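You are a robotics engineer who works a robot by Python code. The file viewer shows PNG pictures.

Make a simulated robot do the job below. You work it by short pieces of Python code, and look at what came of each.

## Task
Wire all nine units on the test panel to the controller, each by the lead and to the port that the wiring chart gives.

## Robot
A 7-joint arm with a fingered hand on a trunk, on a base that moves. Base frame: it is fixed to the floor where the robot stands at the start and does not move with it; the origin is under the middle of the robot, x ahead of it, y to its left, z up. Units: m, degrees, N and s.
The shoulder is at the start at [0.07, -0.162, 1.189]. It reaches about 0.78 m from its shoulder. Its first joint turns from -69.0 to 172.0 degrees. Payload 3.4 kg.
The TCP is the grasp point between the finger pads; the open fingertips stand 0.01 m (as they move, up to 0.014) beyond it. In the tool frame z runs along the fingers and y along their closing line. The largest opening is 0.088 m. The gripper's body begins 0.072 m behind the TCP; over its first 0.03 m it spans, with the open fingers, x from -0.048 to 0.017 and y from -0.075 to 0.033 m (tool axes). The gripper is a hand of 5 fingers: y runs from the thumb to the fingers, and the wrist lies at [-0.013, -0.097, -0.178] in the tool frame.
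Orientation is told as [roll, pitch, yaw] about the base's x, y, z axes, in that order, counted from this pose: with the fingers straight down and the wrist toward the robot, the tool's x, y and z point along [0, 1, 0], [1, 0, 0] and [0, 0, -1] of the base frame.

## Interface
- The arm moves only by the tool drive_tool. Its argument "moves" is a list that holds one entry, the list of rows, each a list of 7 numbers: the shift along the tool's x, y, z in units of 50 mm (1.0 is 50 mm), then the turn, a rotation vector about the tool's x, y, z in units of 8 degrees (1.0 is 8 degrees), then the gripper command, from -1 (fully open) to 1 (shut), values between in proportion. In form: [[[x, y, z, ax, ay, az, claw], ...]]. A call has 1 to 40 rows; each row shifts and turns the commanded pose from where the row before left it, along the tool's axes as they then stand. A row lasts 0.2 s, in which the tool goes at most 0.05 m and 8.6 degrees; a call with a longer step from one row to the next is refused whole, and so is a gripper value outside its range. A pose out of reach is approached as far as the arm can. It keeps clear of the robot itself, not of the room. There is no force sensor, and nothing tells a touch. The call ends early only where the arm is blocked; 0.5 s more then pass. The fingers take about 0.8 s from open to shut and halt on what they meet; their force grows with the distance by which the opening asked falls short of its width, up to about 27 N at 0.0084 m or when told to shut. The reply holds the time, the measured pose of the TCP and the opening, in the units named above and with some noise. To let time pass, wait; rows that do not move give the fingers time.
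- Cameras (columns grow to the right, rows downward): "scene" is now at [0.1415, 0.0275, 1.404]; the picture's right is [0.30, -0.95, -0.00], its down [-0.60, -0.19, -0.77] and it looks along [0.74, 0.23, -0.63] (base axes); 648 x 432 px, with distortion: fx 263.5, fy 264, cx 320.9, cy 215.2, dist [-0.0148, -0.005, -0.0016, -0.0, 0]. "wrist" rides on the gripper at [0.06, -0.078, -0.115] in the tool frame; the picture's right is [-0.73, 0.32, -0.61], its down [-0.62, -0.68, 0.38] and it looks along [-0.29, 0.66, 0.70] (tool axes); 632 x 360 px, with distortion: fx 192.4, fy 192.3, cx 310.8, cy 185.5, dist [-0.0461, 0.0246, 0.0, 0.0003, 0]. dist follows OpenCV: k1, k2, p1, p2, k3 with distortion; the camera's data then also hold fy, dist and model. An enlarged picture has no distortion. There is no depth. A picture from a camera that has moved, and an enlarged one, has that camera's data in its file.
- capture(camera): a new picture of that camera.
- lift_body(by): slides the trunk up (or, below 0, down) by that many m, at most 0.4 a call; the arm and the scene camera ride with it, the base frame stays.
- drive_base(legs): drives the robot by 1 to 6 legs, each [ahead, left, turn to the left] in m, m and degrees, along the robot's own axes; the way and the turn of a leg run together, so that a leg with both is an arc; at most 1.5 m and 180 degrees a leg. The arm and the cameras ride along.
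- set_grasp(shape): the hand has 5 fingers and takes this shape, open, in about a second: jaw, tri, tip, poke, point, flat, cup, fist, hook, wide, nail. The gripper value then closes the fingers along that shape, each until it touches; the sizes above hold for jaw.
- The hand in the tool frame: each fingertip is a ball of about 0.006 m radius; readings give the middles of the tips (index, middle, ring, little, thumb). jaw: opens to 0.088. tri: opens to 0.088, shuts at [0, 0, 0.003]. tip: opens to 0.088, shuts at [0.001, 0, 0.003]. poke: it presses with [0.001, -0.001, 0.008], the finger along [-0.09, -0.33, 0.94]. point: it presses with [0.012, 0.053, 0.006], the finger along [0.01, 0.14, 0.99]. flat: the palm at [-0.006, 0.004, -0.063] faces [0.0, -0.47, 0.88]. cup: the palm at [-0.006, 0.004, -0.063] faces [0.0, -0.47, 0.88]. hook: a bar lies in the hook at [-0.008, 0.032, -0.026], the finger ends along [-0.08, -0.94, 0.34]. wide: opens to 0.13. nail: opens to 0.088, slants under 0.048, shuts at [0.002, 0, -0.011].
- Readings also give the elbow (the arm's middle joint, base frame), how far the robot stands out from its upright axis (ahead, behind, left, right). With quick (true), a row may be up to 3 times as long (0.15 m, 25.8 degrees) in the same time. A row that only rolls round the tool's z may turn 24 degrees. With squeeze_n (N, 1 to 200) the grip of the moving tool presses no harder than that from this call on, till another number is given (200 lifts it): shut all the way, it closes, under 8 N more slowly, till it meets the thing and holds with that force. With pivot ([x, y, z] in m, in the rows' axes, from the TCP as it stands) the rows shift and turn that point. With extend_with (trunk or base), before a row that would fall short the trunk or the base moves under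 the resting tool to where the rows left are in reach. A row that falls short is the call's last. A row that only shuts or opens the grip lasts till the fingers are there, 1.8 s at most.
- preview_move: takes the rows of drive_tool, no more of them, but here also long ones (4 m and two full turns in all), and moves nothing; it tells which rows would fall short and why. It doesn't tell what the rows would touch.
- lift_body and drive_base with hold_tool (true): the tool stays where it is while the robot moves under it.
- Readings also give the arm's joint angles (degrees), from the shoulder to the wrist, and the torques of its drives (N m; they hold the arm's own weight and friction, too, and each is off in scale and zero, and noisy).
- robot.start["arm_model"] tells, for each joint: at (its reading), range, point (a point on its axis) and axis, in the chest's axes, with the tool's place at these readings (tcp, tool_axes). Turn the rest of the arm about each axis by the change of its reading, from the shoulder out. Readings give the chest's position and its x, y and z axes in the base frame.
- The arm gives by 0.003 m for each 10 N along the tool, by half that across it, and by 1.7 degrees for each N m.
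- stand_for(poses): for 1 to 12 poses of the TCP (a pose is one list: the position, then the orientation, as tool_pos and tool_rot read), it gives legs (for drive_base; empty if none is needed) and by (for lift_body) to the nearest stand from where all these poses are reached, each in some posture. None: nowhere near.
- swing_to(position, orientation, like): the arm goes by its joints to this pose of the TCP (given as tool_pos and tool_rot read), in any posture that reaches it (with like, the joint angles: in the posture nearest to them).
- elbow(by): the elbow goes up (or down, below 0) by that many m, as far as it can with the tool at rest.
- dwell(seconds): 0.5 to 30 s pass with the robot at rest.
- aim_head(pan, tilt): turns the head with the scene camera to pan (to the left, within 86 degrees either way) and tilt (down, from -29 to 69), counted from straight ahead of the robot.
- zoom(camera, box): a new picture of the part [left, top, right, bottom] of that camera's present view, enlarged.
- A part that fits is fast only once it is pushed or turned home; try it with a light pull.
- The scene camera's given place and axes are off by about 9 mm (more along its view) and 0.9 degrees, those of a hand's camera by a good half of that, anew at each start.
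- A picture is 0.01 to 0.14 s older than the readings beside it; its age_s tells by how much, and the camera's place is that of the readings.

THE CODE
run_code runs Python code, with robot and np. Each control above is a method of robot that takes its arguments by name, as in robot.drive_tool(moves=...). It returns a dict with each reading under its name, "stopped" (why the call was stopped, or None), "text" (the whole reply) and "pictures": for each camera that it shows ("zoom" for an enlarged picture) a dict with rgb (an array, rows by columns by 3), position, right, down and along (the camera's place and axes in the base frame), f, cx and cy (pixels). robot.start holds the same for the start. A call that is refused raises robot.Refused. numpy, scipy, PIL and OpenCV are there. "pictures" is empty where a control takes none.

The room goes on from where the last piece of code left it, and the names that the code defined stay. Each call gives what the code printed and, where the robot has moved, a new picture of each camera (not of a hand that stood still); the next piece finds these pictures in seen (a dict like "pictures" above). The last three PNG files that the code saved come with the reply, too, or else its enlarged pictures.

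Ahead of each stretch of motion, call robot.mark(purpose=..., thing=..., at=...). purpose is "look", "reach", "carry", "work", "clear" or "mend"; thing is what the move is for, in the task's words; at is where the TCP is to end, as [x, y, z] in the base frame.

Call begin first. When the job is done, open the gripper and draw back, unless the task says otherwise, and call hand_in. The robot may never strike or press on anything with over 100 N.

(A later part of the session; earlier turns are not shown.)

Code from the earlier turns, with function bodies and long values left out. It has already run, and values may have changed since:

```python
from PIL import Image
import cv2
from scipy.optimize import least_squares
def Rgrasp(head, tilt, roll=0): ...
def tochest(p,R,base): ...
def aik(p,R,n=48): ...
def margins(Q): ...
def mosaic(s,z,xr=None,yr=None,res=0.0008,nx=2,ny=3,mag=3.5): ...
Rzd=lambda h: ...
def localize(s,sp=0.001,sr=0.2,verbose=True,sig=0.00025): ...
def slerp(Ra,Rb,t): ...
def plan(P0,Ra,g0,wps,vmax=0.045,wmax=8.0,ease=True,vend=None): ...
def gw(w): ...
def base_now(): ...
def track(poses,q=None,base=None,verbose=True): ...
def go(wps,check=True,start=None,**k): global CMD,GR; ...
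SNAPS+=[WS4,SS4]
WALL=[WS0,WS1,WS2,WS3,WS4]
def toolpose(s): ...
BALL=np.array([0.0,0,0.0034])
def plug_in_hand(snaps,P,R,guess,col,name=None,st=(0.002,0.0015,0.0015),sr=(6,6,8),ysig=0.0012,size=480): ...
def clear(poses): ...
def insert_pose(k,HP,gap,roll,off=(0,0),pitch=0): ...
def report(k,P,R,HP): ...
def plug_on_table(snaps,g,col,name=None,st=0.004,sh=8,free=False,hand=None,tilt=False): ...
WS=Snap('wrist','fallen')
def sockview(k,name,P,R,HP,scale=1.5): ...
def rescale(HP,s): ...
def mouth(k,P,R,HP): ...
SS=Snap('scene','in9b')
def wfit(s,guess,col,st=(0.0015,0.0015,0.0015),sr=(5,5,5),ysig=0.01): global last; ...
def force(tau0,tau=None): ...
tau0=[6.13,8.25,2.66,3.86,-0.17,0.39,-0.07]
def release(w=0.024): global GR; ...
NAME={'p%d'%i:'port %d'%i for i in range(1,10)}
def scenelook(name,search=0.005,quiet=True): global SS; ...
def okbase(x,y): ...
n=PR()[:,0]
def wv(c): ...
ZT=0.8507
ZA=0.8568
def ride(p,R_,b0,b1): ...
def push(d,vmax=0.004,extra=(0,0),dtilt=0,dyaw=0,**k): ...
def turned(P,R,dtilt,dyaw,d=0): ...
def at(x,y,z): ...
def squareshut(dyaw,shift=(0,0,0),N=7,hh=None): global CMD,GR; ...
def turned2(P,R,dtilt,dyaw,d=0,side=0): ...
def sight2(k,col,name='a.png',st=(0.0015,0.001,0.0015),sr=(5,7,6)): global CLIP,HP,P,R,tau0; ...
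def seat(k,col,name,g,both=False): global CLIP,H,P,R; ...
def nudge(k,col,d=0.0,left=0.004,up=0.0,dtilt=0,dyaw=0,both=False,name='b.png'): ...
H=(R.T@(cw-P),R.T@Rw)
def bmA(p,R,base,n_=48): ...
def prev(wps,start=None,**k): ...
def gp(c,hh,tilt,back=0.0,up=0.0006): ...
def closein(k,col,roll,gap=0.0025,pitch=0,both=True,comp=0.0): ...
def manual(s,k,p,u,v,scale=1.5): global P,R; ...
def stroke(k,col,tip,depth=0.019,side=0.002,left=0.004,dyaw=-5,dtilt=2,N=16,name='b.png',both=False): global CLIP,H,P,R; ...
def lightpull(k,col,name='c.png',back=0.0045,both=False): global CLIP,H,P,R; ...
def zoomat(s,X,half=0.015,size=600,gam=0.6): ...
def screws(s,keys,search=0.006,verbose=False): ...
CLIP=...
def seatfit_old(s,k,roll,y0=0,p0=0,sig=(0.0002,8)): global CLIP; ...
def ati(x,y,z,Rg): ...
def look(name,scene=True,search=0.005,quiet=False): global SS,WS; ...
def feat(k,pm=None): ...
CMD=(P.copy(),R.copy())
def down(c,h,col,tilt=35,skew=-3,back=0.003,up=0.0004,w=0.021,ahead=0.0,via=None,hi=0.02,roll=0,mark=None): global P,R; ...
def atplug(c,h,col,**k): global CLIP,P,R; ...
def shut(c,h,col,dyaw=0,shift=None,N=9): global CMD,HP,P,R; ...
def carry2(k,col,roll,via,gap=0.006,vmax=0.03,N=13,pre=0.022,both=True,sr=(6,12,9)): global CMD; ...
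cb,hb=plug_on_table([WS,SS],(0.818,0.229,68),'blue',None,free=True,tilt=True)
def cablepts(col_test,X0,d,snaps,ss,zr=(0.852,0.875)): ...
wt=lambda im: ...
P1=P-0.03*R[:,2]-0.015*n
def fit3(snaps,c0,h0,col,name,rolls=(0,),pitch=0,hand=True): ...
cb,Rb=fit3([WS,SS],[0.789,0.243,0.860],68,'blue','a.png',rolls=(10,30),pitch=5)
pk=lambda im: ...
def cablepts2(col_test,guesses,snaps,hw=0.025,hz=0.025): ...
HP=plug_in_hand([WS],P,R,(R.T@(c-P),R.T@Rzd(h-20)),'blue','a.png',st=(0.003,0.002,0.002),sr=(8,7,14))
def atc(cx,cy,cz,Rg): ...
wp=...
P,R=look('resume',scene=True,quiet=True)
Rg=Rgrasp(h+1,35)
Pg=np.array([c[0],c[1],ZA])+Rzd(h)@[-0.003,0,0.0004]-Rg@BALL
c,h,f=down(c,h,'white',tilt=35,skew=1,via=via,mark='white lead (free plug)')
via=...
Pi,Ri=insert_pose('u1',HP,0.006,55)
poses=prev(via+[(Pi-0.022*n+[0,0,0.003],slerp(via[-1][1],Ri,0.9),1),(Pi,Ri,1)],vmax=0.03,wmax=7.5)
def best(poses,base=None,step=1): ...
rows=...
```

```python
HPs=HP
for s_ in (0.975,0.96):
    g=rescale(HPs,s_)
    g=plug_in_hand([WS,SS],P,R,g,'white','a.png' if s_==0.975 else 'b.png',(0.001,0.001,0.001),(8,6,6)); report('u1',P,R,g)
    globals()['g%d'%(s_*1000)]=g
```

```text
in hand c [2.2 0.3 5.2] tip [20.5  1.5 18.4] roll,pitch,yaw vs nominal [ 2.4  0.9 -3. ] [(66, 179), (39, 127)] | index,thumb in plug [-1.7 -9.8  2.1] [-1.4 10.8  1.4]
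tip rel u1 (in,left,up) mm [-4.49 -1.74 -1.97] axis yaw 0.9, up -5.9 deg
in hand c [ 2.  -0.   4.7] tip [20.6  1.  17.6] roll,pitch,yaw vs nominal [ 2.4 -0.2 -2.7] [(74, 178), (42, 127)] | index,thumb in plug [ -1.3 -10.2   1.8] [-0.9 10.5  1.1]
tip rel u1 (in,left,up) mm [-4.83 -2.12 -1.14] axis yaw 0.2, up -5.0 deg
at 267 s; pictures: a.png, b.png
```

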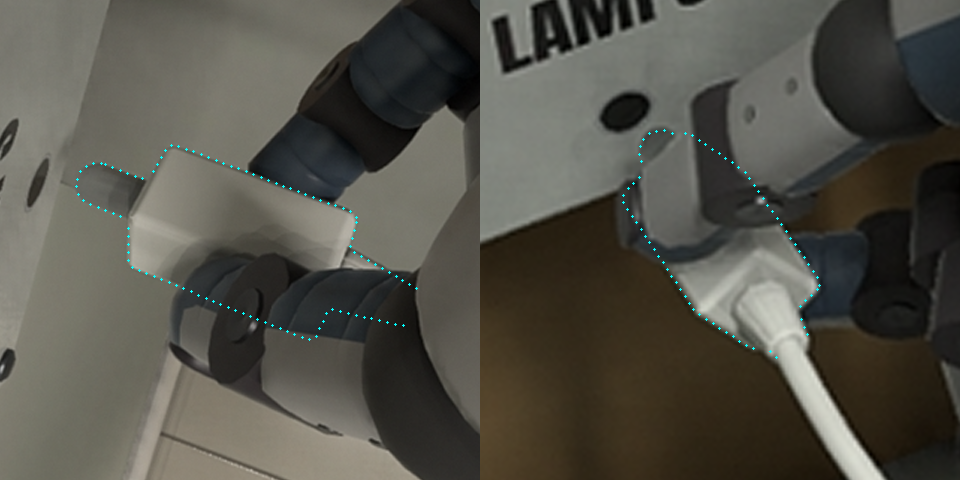

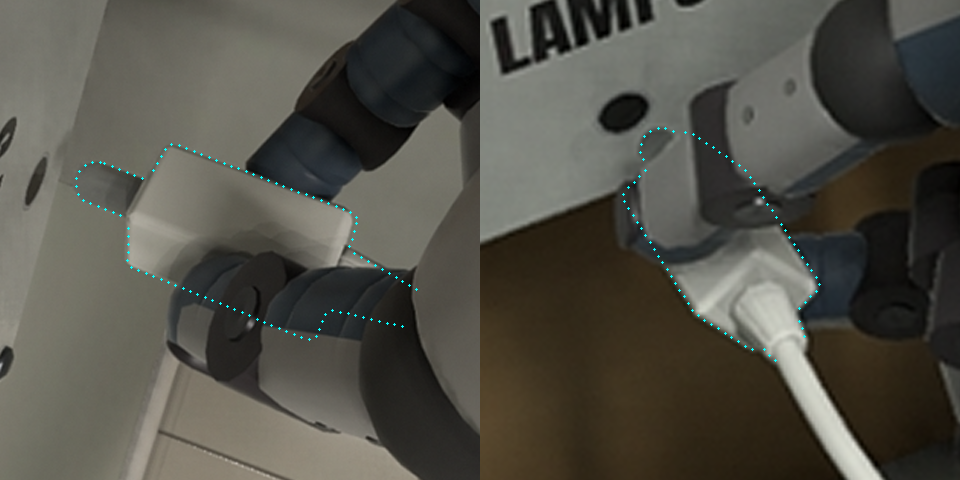

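```python
HP=g960
Pa,Ra=insert_pose('u1',HP,0.0025,55)
robot.mark(purpose='work',thing='white lead into HEAD LAMPS',at=list(map(float,Pa+0.012*n)))
clear([(Pa+0.014*n,Ra)])
go([(Pa,Ra,1)],start=(P,R),vmax=0.006,wmax=4)
def sight3(k,col,name='a.png',st=(0.0008,0.0008,0.0008),sr=(4,4,4)):
    global P,R,HP,CLIP,tau0
    print(last['fingertips'][0],last['fingertips'][4]); tau0=last['joint torques']
    P,R=look(col+' pre '+k,scene=True); CLIP=False
    HP=plug_in_hand([WS,SS],P,R,HP,col,name,st,sr); return report(k,P,R,HP)
tip=sight3('u1','white')
```

```text
clear of panel 18.3 mm (part 0, row 0), of table 104.7 mm
{'t': 268.1, 'tool_pos': [0.8173, 0.6155, 0.9864], 'tool_rot': [38.6, 54.7, -81.7], 'width': 0.0088, 'stopped': None, 'joint angles': [-10.5, 55.8, 8.5, 108.8, 48.3, -66.5, 152.6]}
   err mm [ 0.8 -0.4 -0.4] deg [-0.21 -0.03 -0.03]
[0.0014, 0.0101, 0.0025] [0.003, -0.0111, 0.0026]
loc wrist 2 rms mrad 0.01 dpos [-0.1  0.6 -0.9] drot [ 0.02  0.02 -0.  ]
loc scene 4 rms mrad 0.01 dpos [ 0.1 -0.2  0. ] drot [-0.02 -0.02 -0.01]
tool [0.816  0.6161 0.9874] [ 38.52  54.71 -81.92] cmd-true [ 0.5 -0.2 -0.6]
in hand c [ 2.1 -0.1  4.7] tip [20.6  0.8 17.8] roll,pitch,yaw vs nominal [-1.8  0.2 -2.2] [(54, 177), (50, 135)] | index,thumb in plug [ -1.5 -10.3   1.1] [-0.9 10.9  2.6]
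tip rel u1 (in,left,up) mm [-2.93  0.38  0.62] axis yaw 0.4, up 0.2 deg
at 270 s; pictures: scene, wrist, a.png
```

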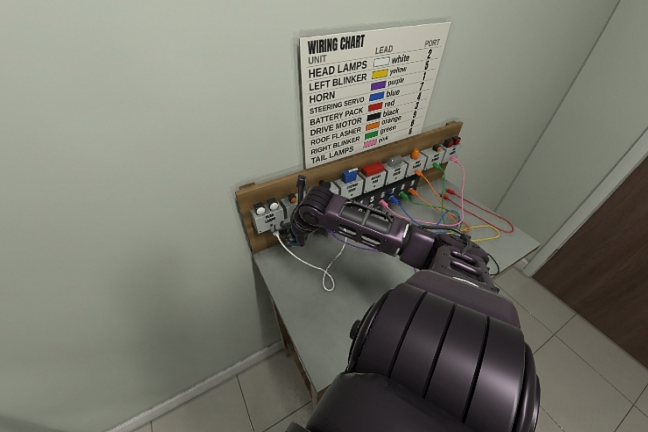

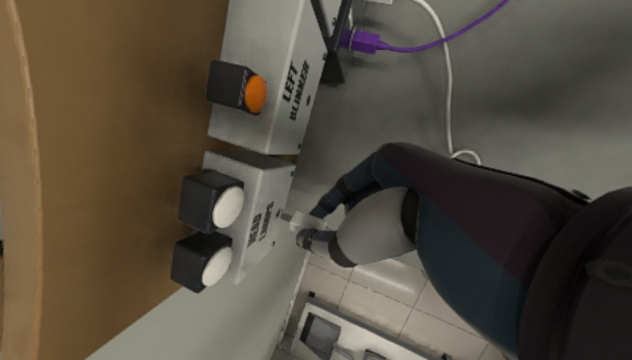

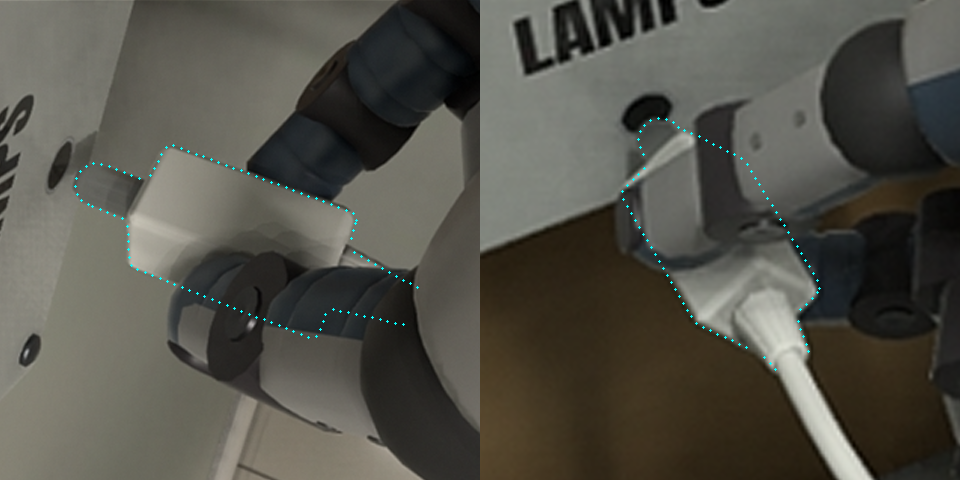

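```python
tip,F=stroke('u1','white',tip,side=0.004,left=0.0008,dyaw=-3,dtilt=3,both=True)
```

```text
clear of panel 19.5 mm (part 0, row 0), of table 105.4 mm
{'t': 271.5, 'tool_pos': [0.8322, 0.6179, 0.9896], 'tool_rot': [36.9, 54.8, -87.2], 'width': 0.0094, 'stopped': None, 'joint angles': [-3.6, 54.7, 4.6, 105.3, 46.4, -69.7, 155.4]}
   err mm [-5.8 -2.4  0.1] deg [-0.07  0.24  0.03]
[-0.0004, 0.0108, 0.0029] [-0.0017, -0.0097, 0.0028] force [9.9 2.1 2.8]
loc wrist 1 rms mrad 0.00 dpos [-0.4  0.4 -0.2] drot [0.02 0.03 0.  ]
loc scene 3 rms mrad 0.02 dpos [ 0.1 -0.2  0.1] drot [-0.02 -0.02  0.01]
tool [0.8328 0.6176 0.9886] [ 36.97  54.72 -87.11] cmd-true [5.3 2.7 1. ]
in hand c [-1.4  2.3  5. ] tip [17.2  1.5 17.9] roll,pitch,yaw vs nominal [-7.4 -0.1  1.9] [(53, 147)] | index,thumb in plug [-0.7 -8.7  1.1] [-1.1 11.7  3.1]
in hand c [-0.4  1.   3. ] tip [18.3  0.2 15.8] roll,pitch,yaw vs nominal [-10.2  -0.5   2. ] [(48, 143), (35, 117)] | index,thumb in plug [-0.4 -9.6 -1.6] [-0.8 10.7  1.4]
tip rel u1 (in,left,up) mm [11.   -0.79  1.95] axis yaw -1.7, up 3.1 deg
tip rel u1 (in,left,up) mm [11.18 -0.21  0.65] axis yaw -1.7, up 3.1 deg
at 271 s; pictures: scene, wrist, b.png
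```

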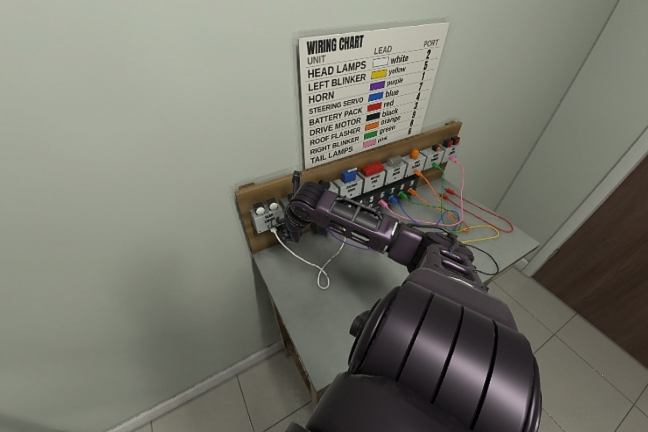

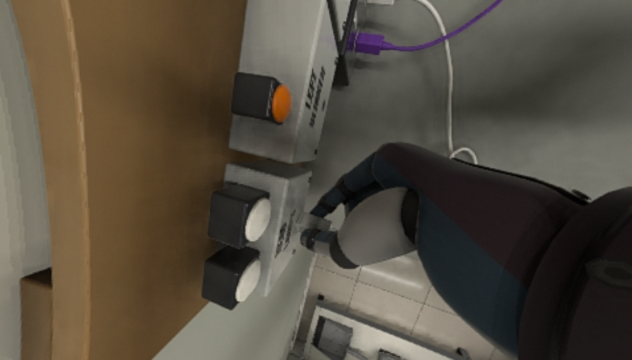

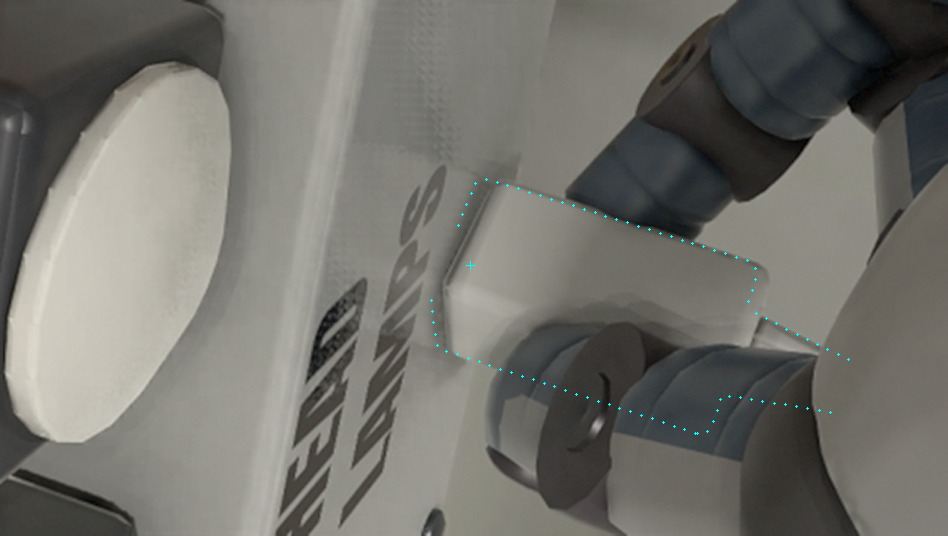

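```python
H=(H[0]-H[1][:,0]*0.0013,H[1])
F=lightpull('u1','white',back=0.005,both=False)
```

```text
{'t': 272.3, 'tool_pos': [0.8301, 0.6185, 0.9881], 'tool_rot': [37.5, 54.8, -86.7], 'width': 0.009, 'stopped': None, 'joint angles': [-6.2, 55.5, 5.6, 107.0, 46.2, -68.5, 156.7]}
   err mm [ 2.3  2.2 -0.5] deg [-0.05 -0.11  0.04]
pull force [-3.1 -2.4  1.5] [0.0013, 0.0099, 0.0029] [0.0024, -0.0105, 0.0022]
loc wrist 2 rms mrad 0.24 dpos [-0.4 -0.8 -0.2] drot [-0.32 -0.11  1.21]
tool [0.8278 0.6171 0.9889] [ 37.86  54.44 -85.26] cmd-true [ 0.1 -0.9 -0.3]
in hand c [-0.4  1.8  6.1] tip [16.8  2.9 20.8] roll,pitch,yaw vs nominal [ 0.4  5.5 -2.8] [(43, 147)] | index,thumb in plug [-0.3 -8.1  3.6] [-0.9 12.3  4.6]
tip rel u1 (in,left,up) mm [ 7.78  1.95 -2.49] axis yaw 1.6, up -3.8 deg
tip rel u1 (in,left,up) mm [ 7.42  0.91 -0.17] axis yaw 1.6, up -3.8 deg
at 272 s; pictures: scene, wrist, c.png
```

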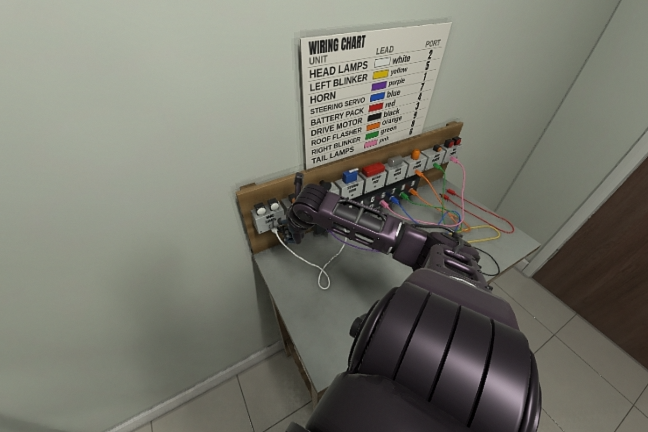

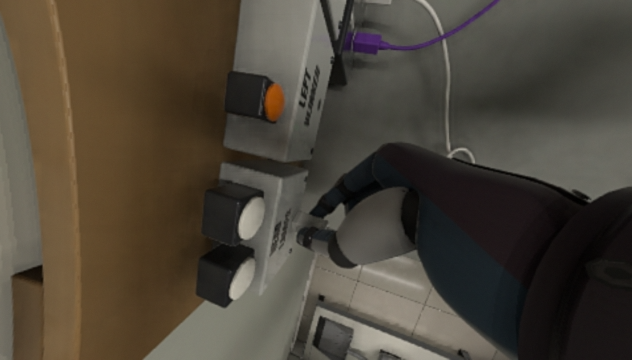

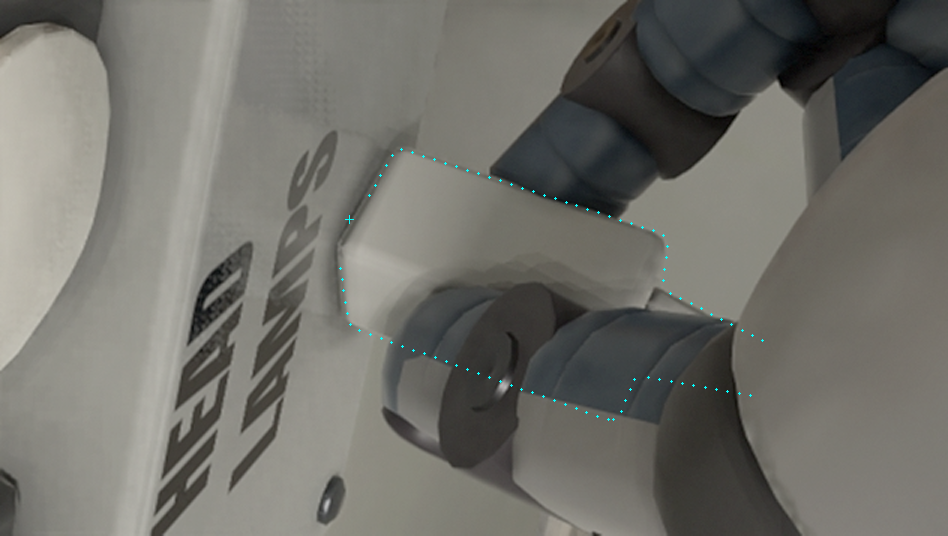

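```python
del WS.obs['l2']
if WS in SNAPS: SNAPS.remove(WS)
localize(WS,0.0008,0.12); P,R=toolpose(WS); print(P,np.round((CMD[0]-P)*1e3,1))
screws(WS,['l1','r1','l2','r2'],search=0.003,verbose=True); print(WS.obs.keys())
CLIP=True; H=plug_in_hand([WS],P,R,H,'white',None,(0.001,0.001,0.001),(4,5,5)); report('u1',P,R,H)
s_=least_squares(lambda s:mouth('u1',P,R,rescale(H,s[0]))[1:]*1e3,[1.0]).x[0]; H=rescale(H,s_); tip=report('u1',P,R,H); sockview('u1','a.png',P,R,H); CLIP=False
scenelook('white pulled u1')
Image.fromarray(np.hstack([zoomat(SNAPS[-2] if False else SS,feat('u1')-0.008*n,0.025,600)])).save('b.png')
```

```text
loc wrist 1 rms mrad 0.01 dpos [ 0.3 -0.7  0.2] drot [-0.04 -0.02 -0.01]
[0.8295 0.6176 0.9895] [-1.7 -1.4 -0.9]
l1 0.68 [ 0.   0.6 -0.3]
r1 0.68 [-0.  -0.5  3.1]
l2 0.87 [ 0.  -0.1  3.2]
r2 0.56 [0.  0.6 2.6]
dict_keys(['u2', 'l2'])
in hand c [0.4 0.7 4.7] tip [16.7  2.4 20.3] roll,pitch,yaw vs nominal [ 3.8  8.8 -4.5] [(47, 144)] | index,thumb in plug [ 0.1 -9.1  2.6] [-1.1 11.3  2.3]
tip rel u1 (in,left,up) mm [ 9.33  1.79 -1.29] axis yaw 2.1, up -7.1 deg
tip rel u1 (in,left,up) mm [ 9.22  1.49 -0.62] axis yaw 2.1, up -7.1 deg
at 272 s; pictures: a.png, b.png
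```

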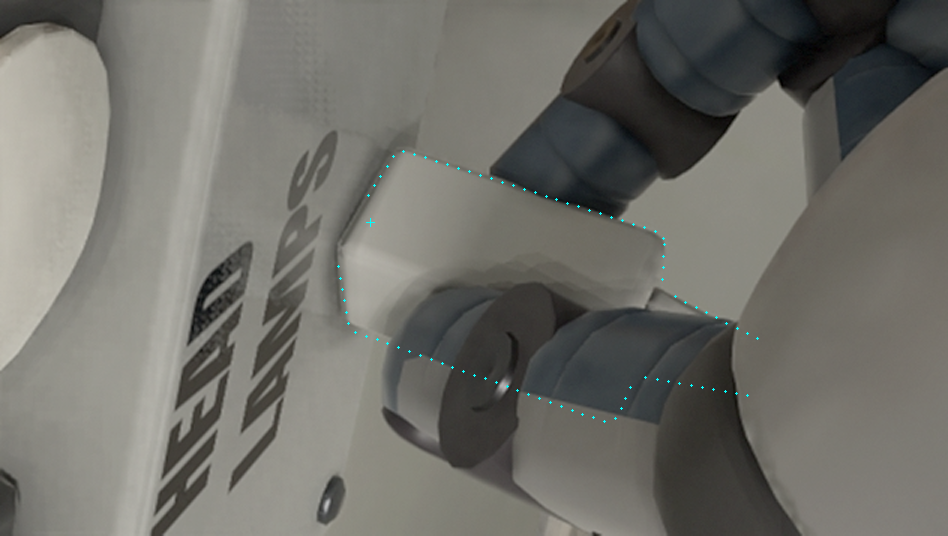

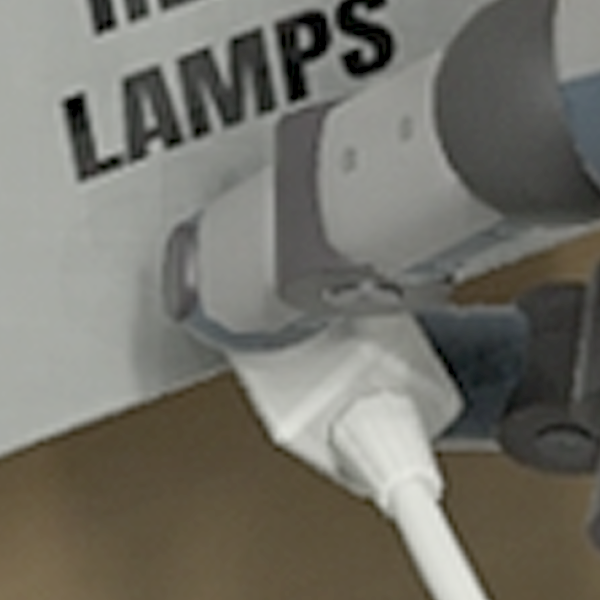

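```python
del WS.obs['l2']
_screws=screws
def screws(s,keys,search=0.006,verbose=False): return _screws(s,[k for k in keys if k not in ('l2','r1','r2')],min(search,0.002),verbose)
push(-0.0025,vmax=0.006); F=force(tau0); print('pull force',F,last['fingertips'][0],last['fingertips'][4])
tip=seat('u1','white','c.png',(H[0]+H[1][:,0]*0.001,H[1]),False)
```

```text
{'t': 272.8, 'tool_pos': [0.8284, 0.6181, 0.9881], 'tool_rot': [38.0, 54.7, -86.4], 'width': 0.009, 'stopped': None, 'joint angles': [-6.6, 55.3, 5.8, 107.4, 45.9, -68.4, 156.9]}
   err mm [ 3.1  2.  -0.5] deg [-0.14 -0.4  -0.06]
pull force [-5.6 -2.   0.2] [0.0013, 0.0099, 0.0029] [0.0046, -0.0103, 0.0018]
loc wrist 1 rms mrad 0.01 dpos [0.6 0.5 0.1] drot [ 0.02 -0.03  0.01]
tool [0.8283 0.6178 0.9884] [ 38.    54.78 -86.31] cmd-true [-3.  -1.7  0.2]
in hand c [1.5 0.6 5.3] tip [17.9  2.7 20.7] roll,pitch,yaw vs nominal [ 6.2  8.  -5.2] [(47, 144)] | index,thumb in plug [-0.9 -9.1  2.8] [-1.1 11.4  3.4]
tip rel u1 (in,left,up) mm [ 9.36  1.61 -2.28] axis yaw 1.1, up -7.1 deg
tip rel u1 (in,left,up) mm [ 9.1   0.93 -0.79] axis yaw 1.1, up -7.1 deg
at 273 s; pictures: scene, wrist, c.png
```

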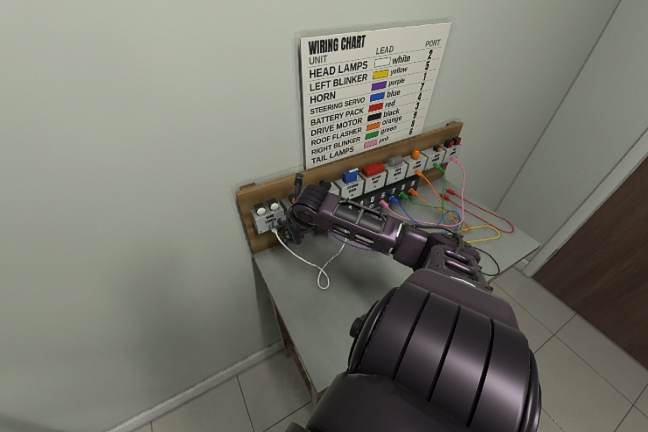

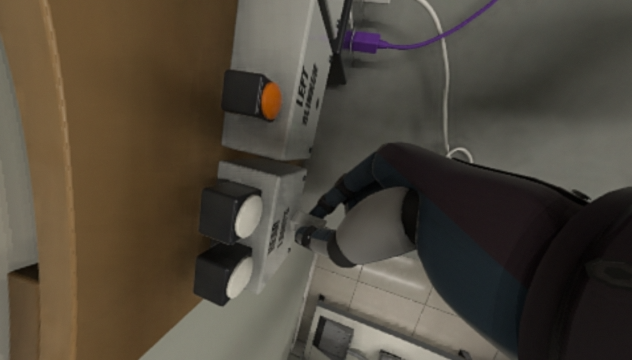

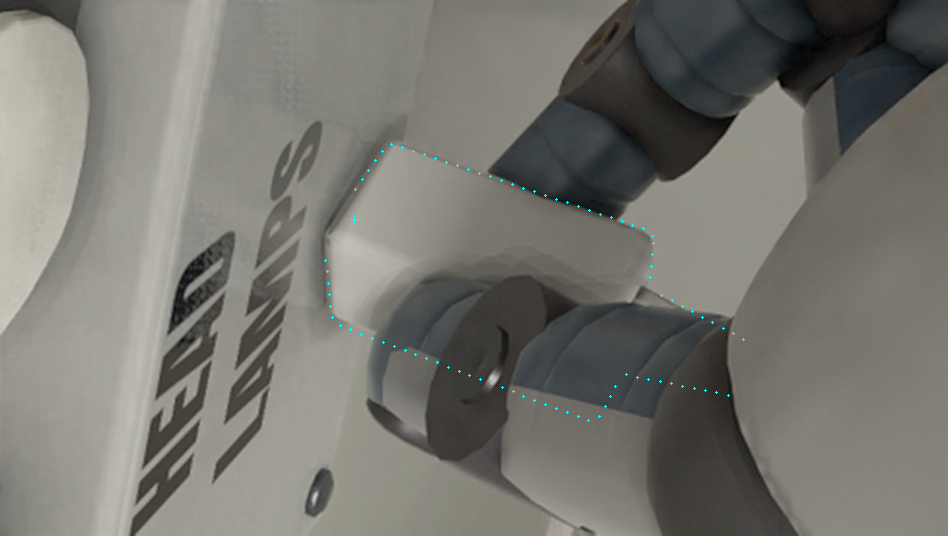

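```python
Sx=[s for s in SNAPS if s.cam=='scene' and s.name=='white shut'][-1]
Wx=[s for s in WALL if s.name=='resume'][-1]
cb,hb=plug_on_table([Sx],(0.665,0.277,68),'black','a.png',tilt=True)
print(cb,hb)
Rg=Rgrasp(hb-3,35); Pg=np.array([cb[0],cb[1],ZA])+Rzd(hb)@[-0.003,0,0.0004]-Rg@BALL
P1=P-0.03*R[:,2]-0.015*n
wp=[(P1,R,gw(0.022)),(np.array([0.745,0.53,1.02]),Rgrasp(15,35,35),gw(0.022)),(np.array([0.69,0.37,0.98]),Rgrasp(45,35,10),gw(0.022)),(Pg+[0,0,0.045],Rg,gw(0.022))]
poses=prev(wp,vmax=0.045,wmax=8); clear(poses); best(poses,step=2)
Image.fromarray(zoomat(Sx,cb,0.05,700)).save('b.png')
```

```text
Traceback (most recent call last):
  File "code202", line 3, in <module>
    cb,hb=plug_on_table([Sx],(0.665,0.277,68),'black','a.png',tilt=True)
          ~~~~~~~~~~~~~^^^^^^^^^^^^^^^^^^^^^^^^^^^^^^^^^^^^^^^^^^^^^^^^^
  File "code42", line 11, in plug_on_table
    x,q=fitplug(V,pf,x0,rngs=(0.0009,0.0006,0.0005),occl=oc,prior=pr); c,R=pf(x); e=Rot.from_matrix(R).as_euler('xyz',degrees=True); print('plug',c,np.round(e,1),q)
        ~~~~~~~^^^^^^^^^^^^^^^^^^^^^^^^^^^^^^^^^^^^^^^^^^^^^^^^^^^^^^
  File "code20", line 59, in fitplug
    x=least_squares(res,x,x_scale=xs,max_nfev=25).x
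      ~~~~~~~~~~~~~^^^^^^^^^^^^^^^^^^^^^^^^^^^^^^
  File "code20", line 57, in res
    e=np.concatenate(out); k=max(1.0,rng*M[0][3]/0.5/5); e=np.sign(e)*k*np.sqrt(np.log1p((e/k)**2))
ValueError: need at least one array to concatenate
at 273 s; pictures: none, as the robot has not moved
```

```python
cb,hb=np.array([0.665,0.277,ZA]),68
Rg=Rgrasp(hb-3,35); Pg=np.array([cb[0],cb[1],ZA])+Rzd(hb)@[-0.003,0,0.0004]-Rg@BALL
P1=P-0.03*R[:,2]-0.015*n
wp=[(P1,R,gw(0.022)),(np.array([0.745,0.53,1.02]),Rgrasp(15,35,38),gw(0.022)),(np.array([0.69,0.37,0.98]),Rgrasp(45,35,12),gw(0.022)),(Pg+[0,0,0.04],Rg,gw(0.022))]
poses=prev(wp,vmax=0.045,wmax=8); clear(poses); best(poses,step=2)
```

```text
13 every row is in reach

clear of panel 43.0 mm (part 0, row 0), of table 42.1 mm
[0.809 0.606 0.997] 16 [ 99.   5. 131. 112. -48. -64.   9.]
[0.762 0.558 1.016] 17 [-45.  65.  34. 122.  51. -64. 154.]
[0.733 0.504 1.018] 20 [  83.  111. -112.  124.   48.  -46.  152.]
[0.711 0.44  1.004] 25 [  71.  118. -111.  119.   37.  -28.  142.]
[0.691 0.373 0.981] 26 [  71.  121. -120.  108.   13.  -12.  145.]
[0.672 0.308 0.935] 26 [-39.  28.  67.  85.  77. -55.   9.]
[0.663 0.272 0.9  ] -73 [-38.  34.  64.  64.  96. -54. -21.]
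at 273 s; pictures: scene, wrist
```

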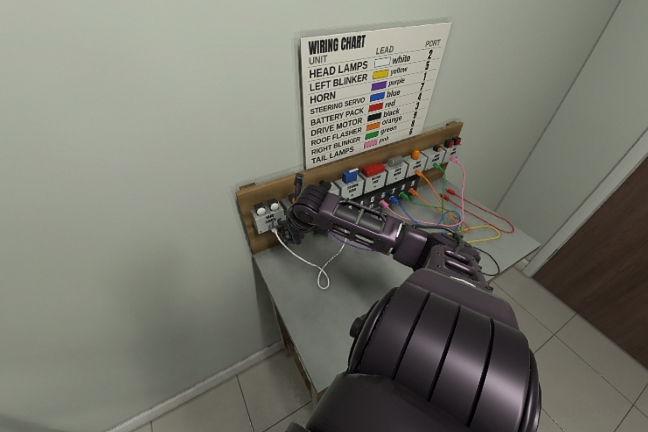

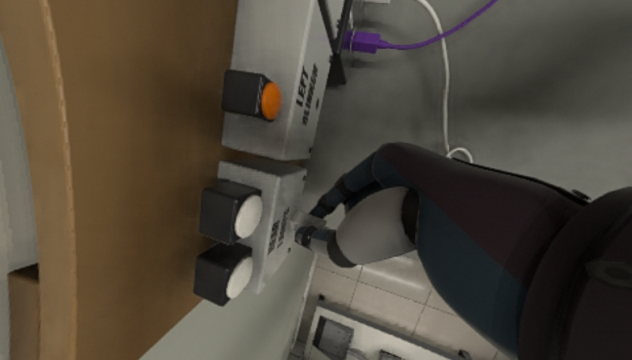

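```python
robot.mark(purpose='clear',thing='white plug in HEAD LAMPS',at=list(map(float,P1)))
release(0.022)
wp=[(P1+[0,0,0.004],R,gw(0.022)),(np.array([0.765,0.56,1.035]),Rgrasp(12,35,42),gw(0.022)),(np.array([0.69,0.37,0.985]),Rgrasp(45,35,12),gw(0.022)),(Pg+[0,0,0.04],Rg,gw(0.022))]
robot.mark(purpose='reach',thing='black lead',at=list(map(float,Pg)))
go(wp,start=(P,R),vmax=0.045,wmax=8)
P,R=look('black hover',scene=True,quiet=True)
c,h=plug_on_table([WS,SS],(0.665,0.277,68),'black','a.png',free=True,tilt=True,hand=(P,R,last['fingertips']))
```

```text
{'t': 274.1, 'tool_pos': [0.826, 0.6166, 0.9871], 'tool_rot': [37.5, 54.8, -86.7], 'width': 0.0224, 'stopped': None, 'joint angles': [-7.0, 55.4, 6.0, 107.6, 46.0, -68.5, 157.0]}
{'t': 277.2, 'tool_pos': [0.6569, 0.2711, 0.9005], 'tool_rot': [35.0, 0.3, -25.3], 'width': 0.0224, 'stopped': None, 'joint angles': [-40.4, 33.9, 62.7, 65.6, 97.4, -52.3, -19.4]}
   err mm [-6.2 -1.4  0.5] deg [ 0.13  0.27 -0.3 ]
tool [0.6566 0.2711 0.901 ] [ 35.07   0.4  -25.33] cmd-true [ 6.5  1.4 -1. ]
plug [0.6646 0.2778 0.8566] [-2.8  0.5 66.3] [(97, 176), (150, 176)]
at 277 s; pictures: scene, wrist, a.png
```

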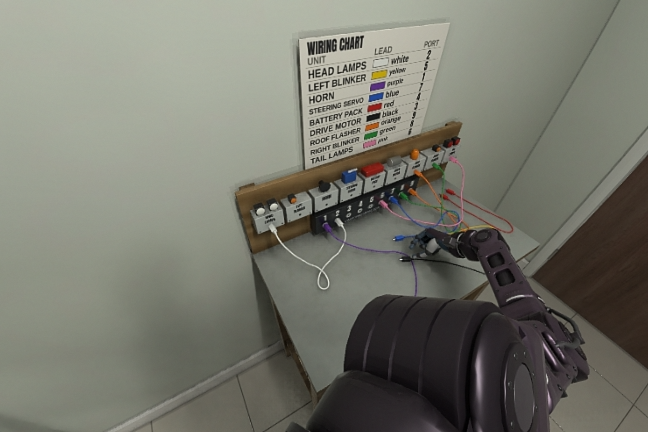

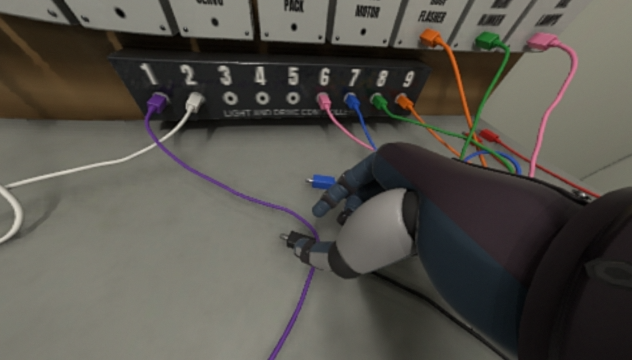

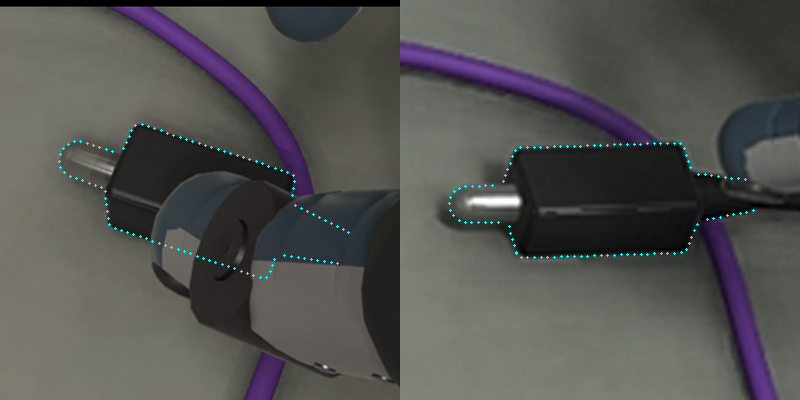

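```python
print(last['text'][:1500])
im=mosaic(SS,ZT+0.002,(0.61,0.73),(0.21,0.33),res=0.00015,nx=1,ny=1,mag=6)
im=np.ascontiguousarray(im)
def mk(X,col=(0,255,255),r=0.006,xr=(0.61,0.73),yr=(0.21,0.33),res=0.00015): cv2.circle(im,(int((yr[1]-X[1])/res),int((xr[1]-X[0])/res)),int(r/res),col,1)
for o in ([-0.001,0.0165,0],[-0.001,-0.0165,0]): mk(c+Rzd(h)@np.array(o))
Image.fromarray(im).save('a.png')
```

```text
t: 277.2
tool_pos: [0.6569, 0.2711, 0.9005]
tool_rot: [35.0, 0.3, -25.3]
width: 0.0224
shape: tip
fingertips: [[-0.0001, 0.0165, 0.0031], [-0.0065, -0.0029, -0.0397], [-0.021, -0.0056, -0.0464], [-0.0299, -0.0073, -0.0521], [0.0005, -0.0188, 0.0021]]
joint angles: [-40.4, 33.9, 62.7, 65.6, 97.4, -52.3, -19.4]
joint torques: [-4.42, 8.32, 3.92, 2.87, 0.37, 0.28, 0.02]
elbow: [0.3306, 0.3828, 1.1091]
joints allow a turn about the tool's z of: [120.0, -30.0]
trunk travel left (down, up): [-0.786, 0.154]
robot x, y, heading: [0.2225, 0.7307, 30.2]
stands out: [0.261, 0.261, 0.261, 0.679]
chest position: [0.2224, 0.7229, 1.3008]
chest axes: [[0.8653, 0.5012, 0.0011], [-0.5012, 0.8653, 0.0026], [0.0003, -0.0028, 1.0]]
head pan, tilt: [-55.1, 43.9]
at 277 s; pictures: a.png
```

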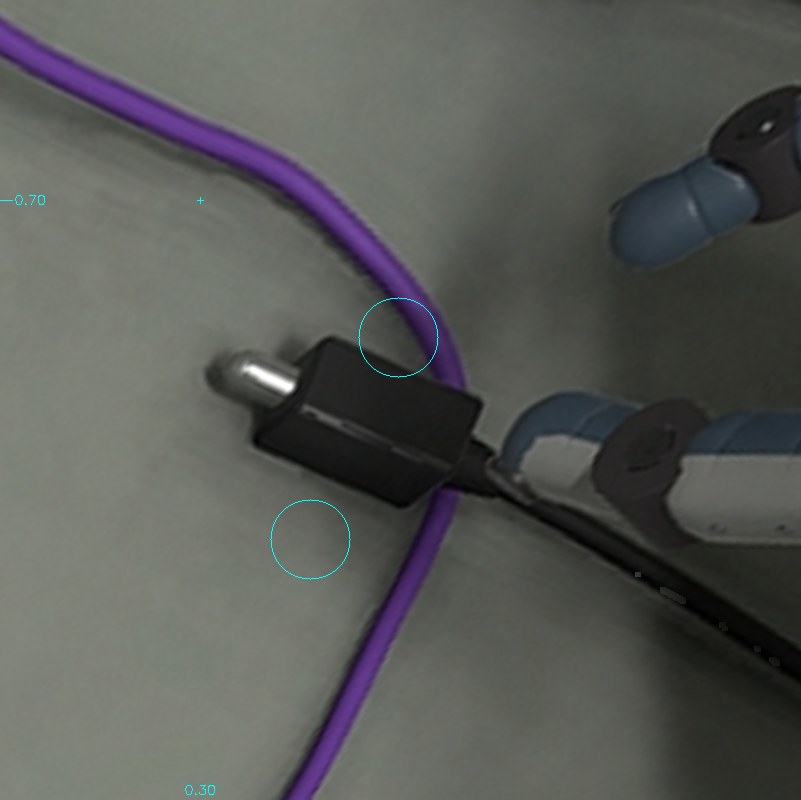

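```python
c,h,f=down(c,h,'black',tilt=33,skew=-3,back=0.0015,up=0.0006,w=0.021,hi=0.012)
```

```text
clear of panel 183.3 mm (part 0, row 0), of table 4.0 mm
{'t': 278.0, 'tool_pos': [0.665, 0.2731, 0.861], 'tool_rot': [33.1, -0.1, -26.2], 'width': 0.0224, 'stopped': None, 'joint angles': [-34.3, 33.7, 59.4, 58.9, 95.4, -49.1, -25.1]}
   err mm [ 1.8 -1.6  0.7] deg [ 0.04 -0.13  0.53]
tool [0.6639 0.2742 0.8614] [ 33.15  -0.09 -26.27] cmd-true [-0.7  0.5 -1.1]
plug [0.6645 0.2775 0.8568] [ 0.   0.  66.6] [(104, 178)]
index,thumb [[ -2.  -16.6   1.9]
 [ -0.8  17.9   3.1]] skew -2.9
at 278 s; pictures: scene, wrist, a.png, b.png
```

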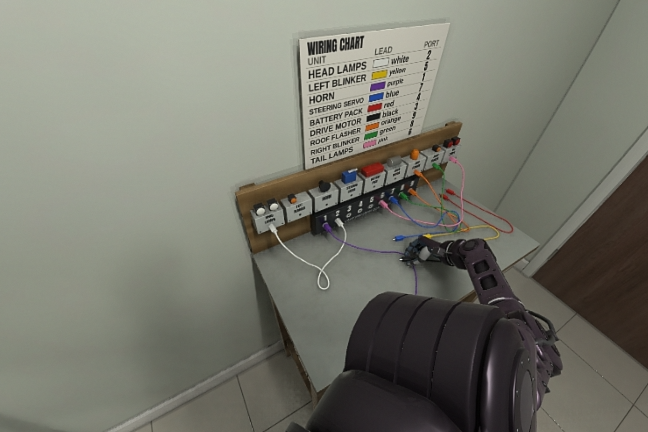

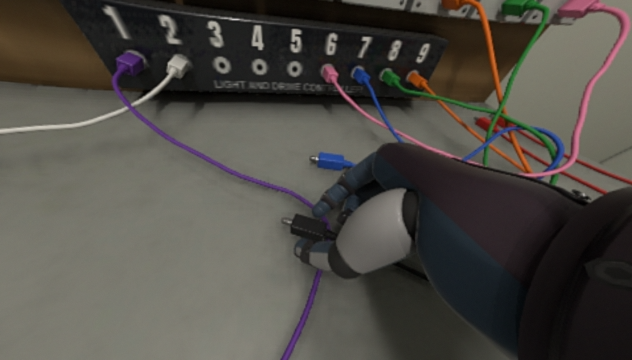

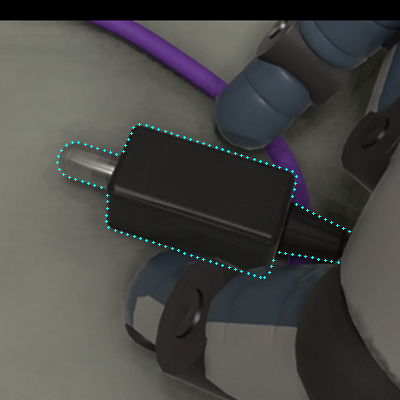

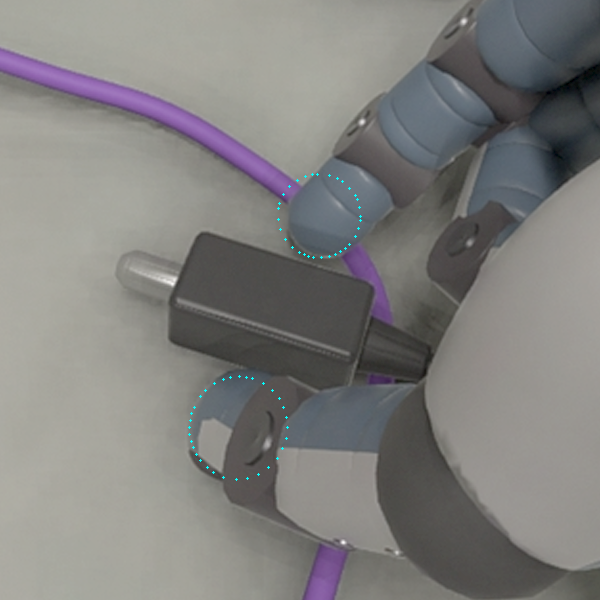

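```python
shut(c,h,'black',shift=(-0.001,-0.0005,-0.001))
via=[(P+[0.002,0.004,0.025],Rgrasp(60,33,0),1),(np.array([0.74,0.345,0.915]),Rgrasp(28,33,12),1)]
Pi,Ri=insert_pose('p3',HP,0.006,20)
poses=prev(via+[(Pi-0.022*n+[0,0,0.003],slerp(via[-1][1],Ri,0.9),1),(Pi,Ri,1),(Pi+0.02*n,Ri,1)],vmax=0.03,wmax=7.5); clear(poses); o=track(poses)
```

```text
{'t': 279.2, 'tool_pos': [0.6647, 0.2729, 0.86], 'tool_rot': [33.0, 0.0, -26.4], 'width': 0.0086, 'stopped': None, 'joint angles': [-34.1, 34.0, 59.4, 58.0, 95.6, -49.3, -25.7]}
[0.0007, 0.0093, 0.0034] [0.0009, -0.0118, 0.0031]
tool [0.6634 0.2729 0.8599] [ 33.09  -0.13 -26.25] cmd-true [-0.1  0.7 -0.6]
in hand c [ 2.4 -0.4  7.1] tip [21.2 -0.6 19.7] roll,pitch,yaw vs nominal [-1.1 -1.3  0.4] [(98, 179)] | index,thumb in plug [-3.5 -9.8  2. ] [-3.4 11.3  2.7]
plug at [0.6656 0.2784 0.8552]
12 every row is in reach

clear of panel 10.4 mm (part 5, row 11), of table 18.8 mm
[0.664 0.275 0.875] 30 [-36.  32.  61.  64.  92. -48. -19.]
[0.669 0.282 0.892] 30 [-36.  29.  64.  74.  80. -49.  -2.]
[0.681 0.297 0.901] 31 [-35.  27.  63.  82.  68. -49.  15.]
[0.697 0.314 0.908] 31 [-35.  27.  60.  88.  56. -49.  34.]
[0.716 0.331 0.913] 30 [-34.  29.  55.  92.  46. -51.  53.]
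[0.735 0.343 0.915] 30 [-36.  35.  48.  94.  39. -51.  73.]
[0.753 0.349 0.915] 29 [-37.  40.  42.  93.  35. -52.  90.]
[0.771 0.354 0.913] 29 [-37.  47.  36.  91.  32. -52. 106.]
[0.792 0.358 0.911] 28 [-35.  54.  28.  88.  32. -53. 120.]
[0.816 0.36  0.908] 28 [-29.  60.  18.  82.  34. -53. 129.]
[0.837 0.361 0.907] 29 [-21.  62.  12.  76.  36. -52. 129.]
[0.848 0.362 0.907] 29 [-17.  62.   8.  73.  37. -52. 129.]
at 280 s; pictures: scene, wrist, a.png
```

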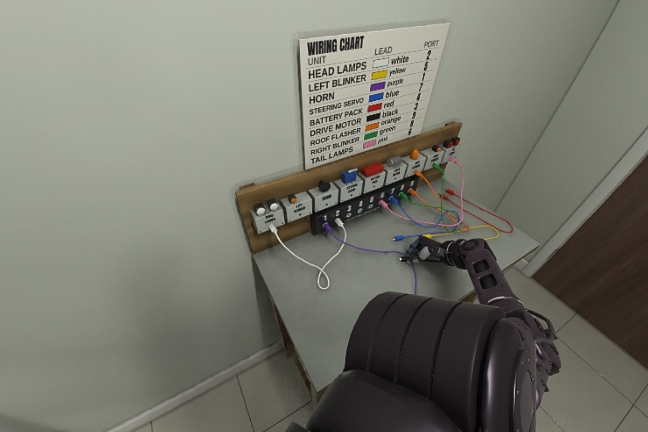

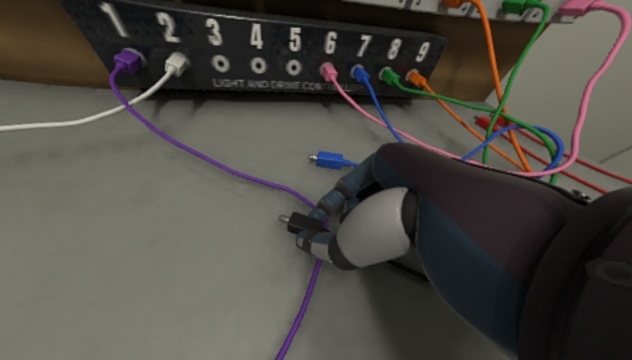

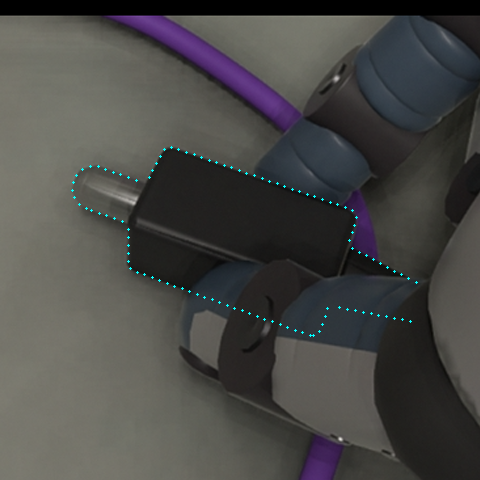

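```python
def tabscale():
    global HP
    s_=least_squares(lambda s:((P+R@rescale(HP,s[0])[0])[2]-ZA)*1e3,[1.0]).x[0]; HP=rescale(HP,s_); print('scale',s_,np.round(HP[0]*1e3,1))
tabscale()
def carry3(k,col,roll,via,gap=0.005,vmax=0.03,N=13,pre=0.022,sr=(5,9,7)):
    global CMD
    Pi,Ri=insert_pose(k,HP,gap,roll)
    wp=via+[(Pi-pre*n+[0,0,0.003],slerp(via[-1][1],Ri,0.9),1),(Pi,Ri,1)]
    st=(P+np.array([0,0,min(0,(CMD[0]-P)[2])]),R)
    rows,poses=plan(*st,1,wp,vmax=vmax,wmax=7.5); clear(poses)
    robot.mark(purpose='carry',thing='%s lead to %s'%(col,NAME[k]),at=list(map(float,Pi)))
    go(wp,start=st,vmax=vmax,wmax=7.5,squeeze_n=N)
    t=sight3(k,col,st=(0.0015,0.001,0.0015),sr=sr); CMD=(P.copy(),R.copy()); return t
tip=carry3('p3','black',20,via)
```

```text
scale 0.9877211496963758 [ 3.1 -1.3  5.7]
clear of panel 29.2 mm (part 5, row 10), of table 18.7 mm
{'t': 282.4, 'tool_pos': [0.8321, 0.3611, 0.9055], 'tool_rot': [33.6, 19.7, -87.1], 'width': 0.0076, 'stopped': None, 'joint angles': [-3.1, 34.3, 41.2, 78.5, 13.4, -68.2, 94.5]}
   err mm [2.7 0.7 0.5] deg [-0.3  -0.   -0.41]
[0.0015, 0.0104, 0.0041] [0.0021, -0.0118, 0.0028]
loc wrist 5 rms mrad 0.09 dpos [-0.   0.7  0.4] drot [ 0.11  0.02 -0.01]
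loc scene 6 rms mrad 0.02 dpos [ 0.1 -0.2  0.1] drot [-0.01 -0.02 -0.01]
tool [0.8312 0.3608 0.9051] [ 33.48  19.76 -87.11] cmd-true [-1.8 -0.4 -0.1]
in hand c [ 3.4 -0.8  5.9] tip [22.6 -1.4 17.8] roll,pitch,yaw vs nominal [-5.9 -3.2  1.6] [(88, 179), (66, 150)] | index,thumb in plug [ -2.8 -11.1  -0.6] [-2.4 10.9  3. ]
tip rel p3 (in,left,up) mm [-2.92 -0.31  0.74] axis yaw 0.1, up 2.1 deg
at 282 s; pictures: scene, wrist, a.png
```

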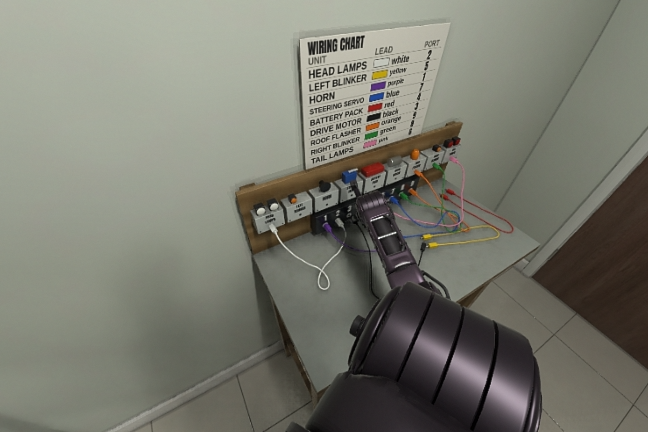

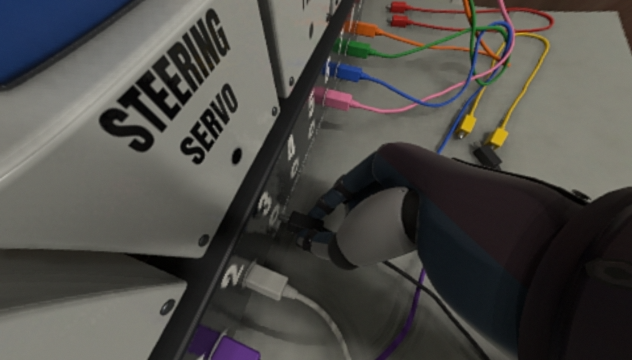

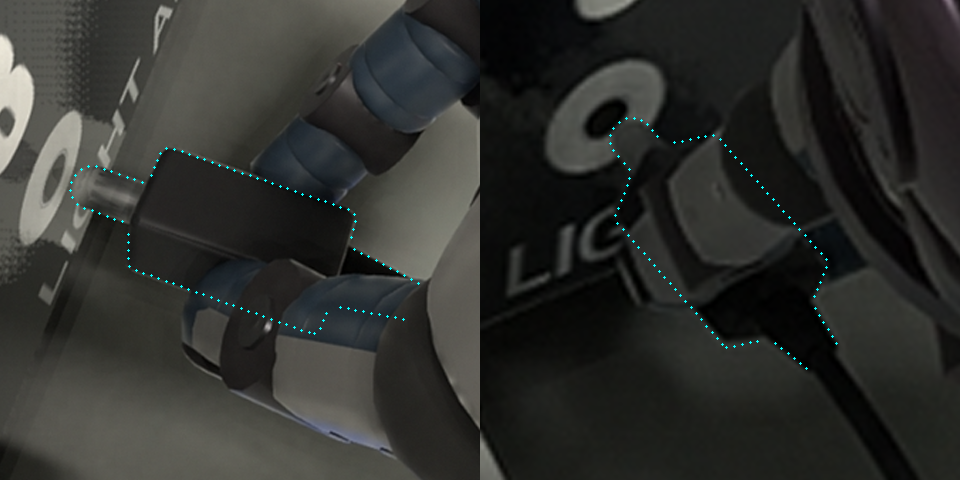

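```python
tip,F=stroke('p3','black',tip,side=0.0015,left=0.003,dyaw=-3,dtilt=2,both=True)
```

```text
clear of panel 11.1 mm (part 5, row 0), of table 37.9 mm
{'t': 284.4, 'tool_pos': [0.847, 0.364, 0.9049], 'tool_rot': [34.0, 19.6, -90.4], 'width': 0.0074, 'stopped': None, 'joint angles': [1.9, 34.5, 38.9, 74.6, 8.8, -68.0, 98.1]}
   err mm [-5.6 -3.1 -0.9] deg [-0.14  0.38  0.04]
[-0.0003, 0.0106, 0.0047] [-0.001, -0.0081, 0.0019] force [12.   1.7 -0.6]
loc wrist 3 rms mrad 0.01 dpos [-0.   0.6 -0.2] drot [0.04 0.02 0.04]
loc scene 4 rms mrad 0.03 dpos [ 0.3 -0.3 -0. ] drot [-0.   -0.02 -0.01]
tool [0.8468 0.3636 0.9056] [ 34.04  19.48 -90.42] cmd-true [5.9 3.5 0.2]
in hand c [-0.4  1.5  5.7] tip [18.6 -0.7 17.8] roll,pitch,yaw vs nominal [-4.4 -2.5  5.6] [(66, 144)] | index,thumb in plug [-1.3 -9.   0.3] [-1.6  9.6  3.6]
in hand c [-0.1  1.   5. ] tip [18.3 -0.5 18.1] roll,pitch,yaw vs nominal [-2.4  0.3  3.7] [(61, 147), (46, 125)] | index,thumb in plug [-1.  -9.6 -0.3] [-1.9  9.1  2.4]
tip rel p3 (in,left,up) mm [ 9.52 -0.05 -1.25] axis yaw -0.2, up 0.1 deg
tip rel p3 (in,left,up) mm [ 9.43  0.19 -0.03] axis yaw -0.2, up 0.1 deg
at 284 s; pictures: scene, wrist, b.png
```

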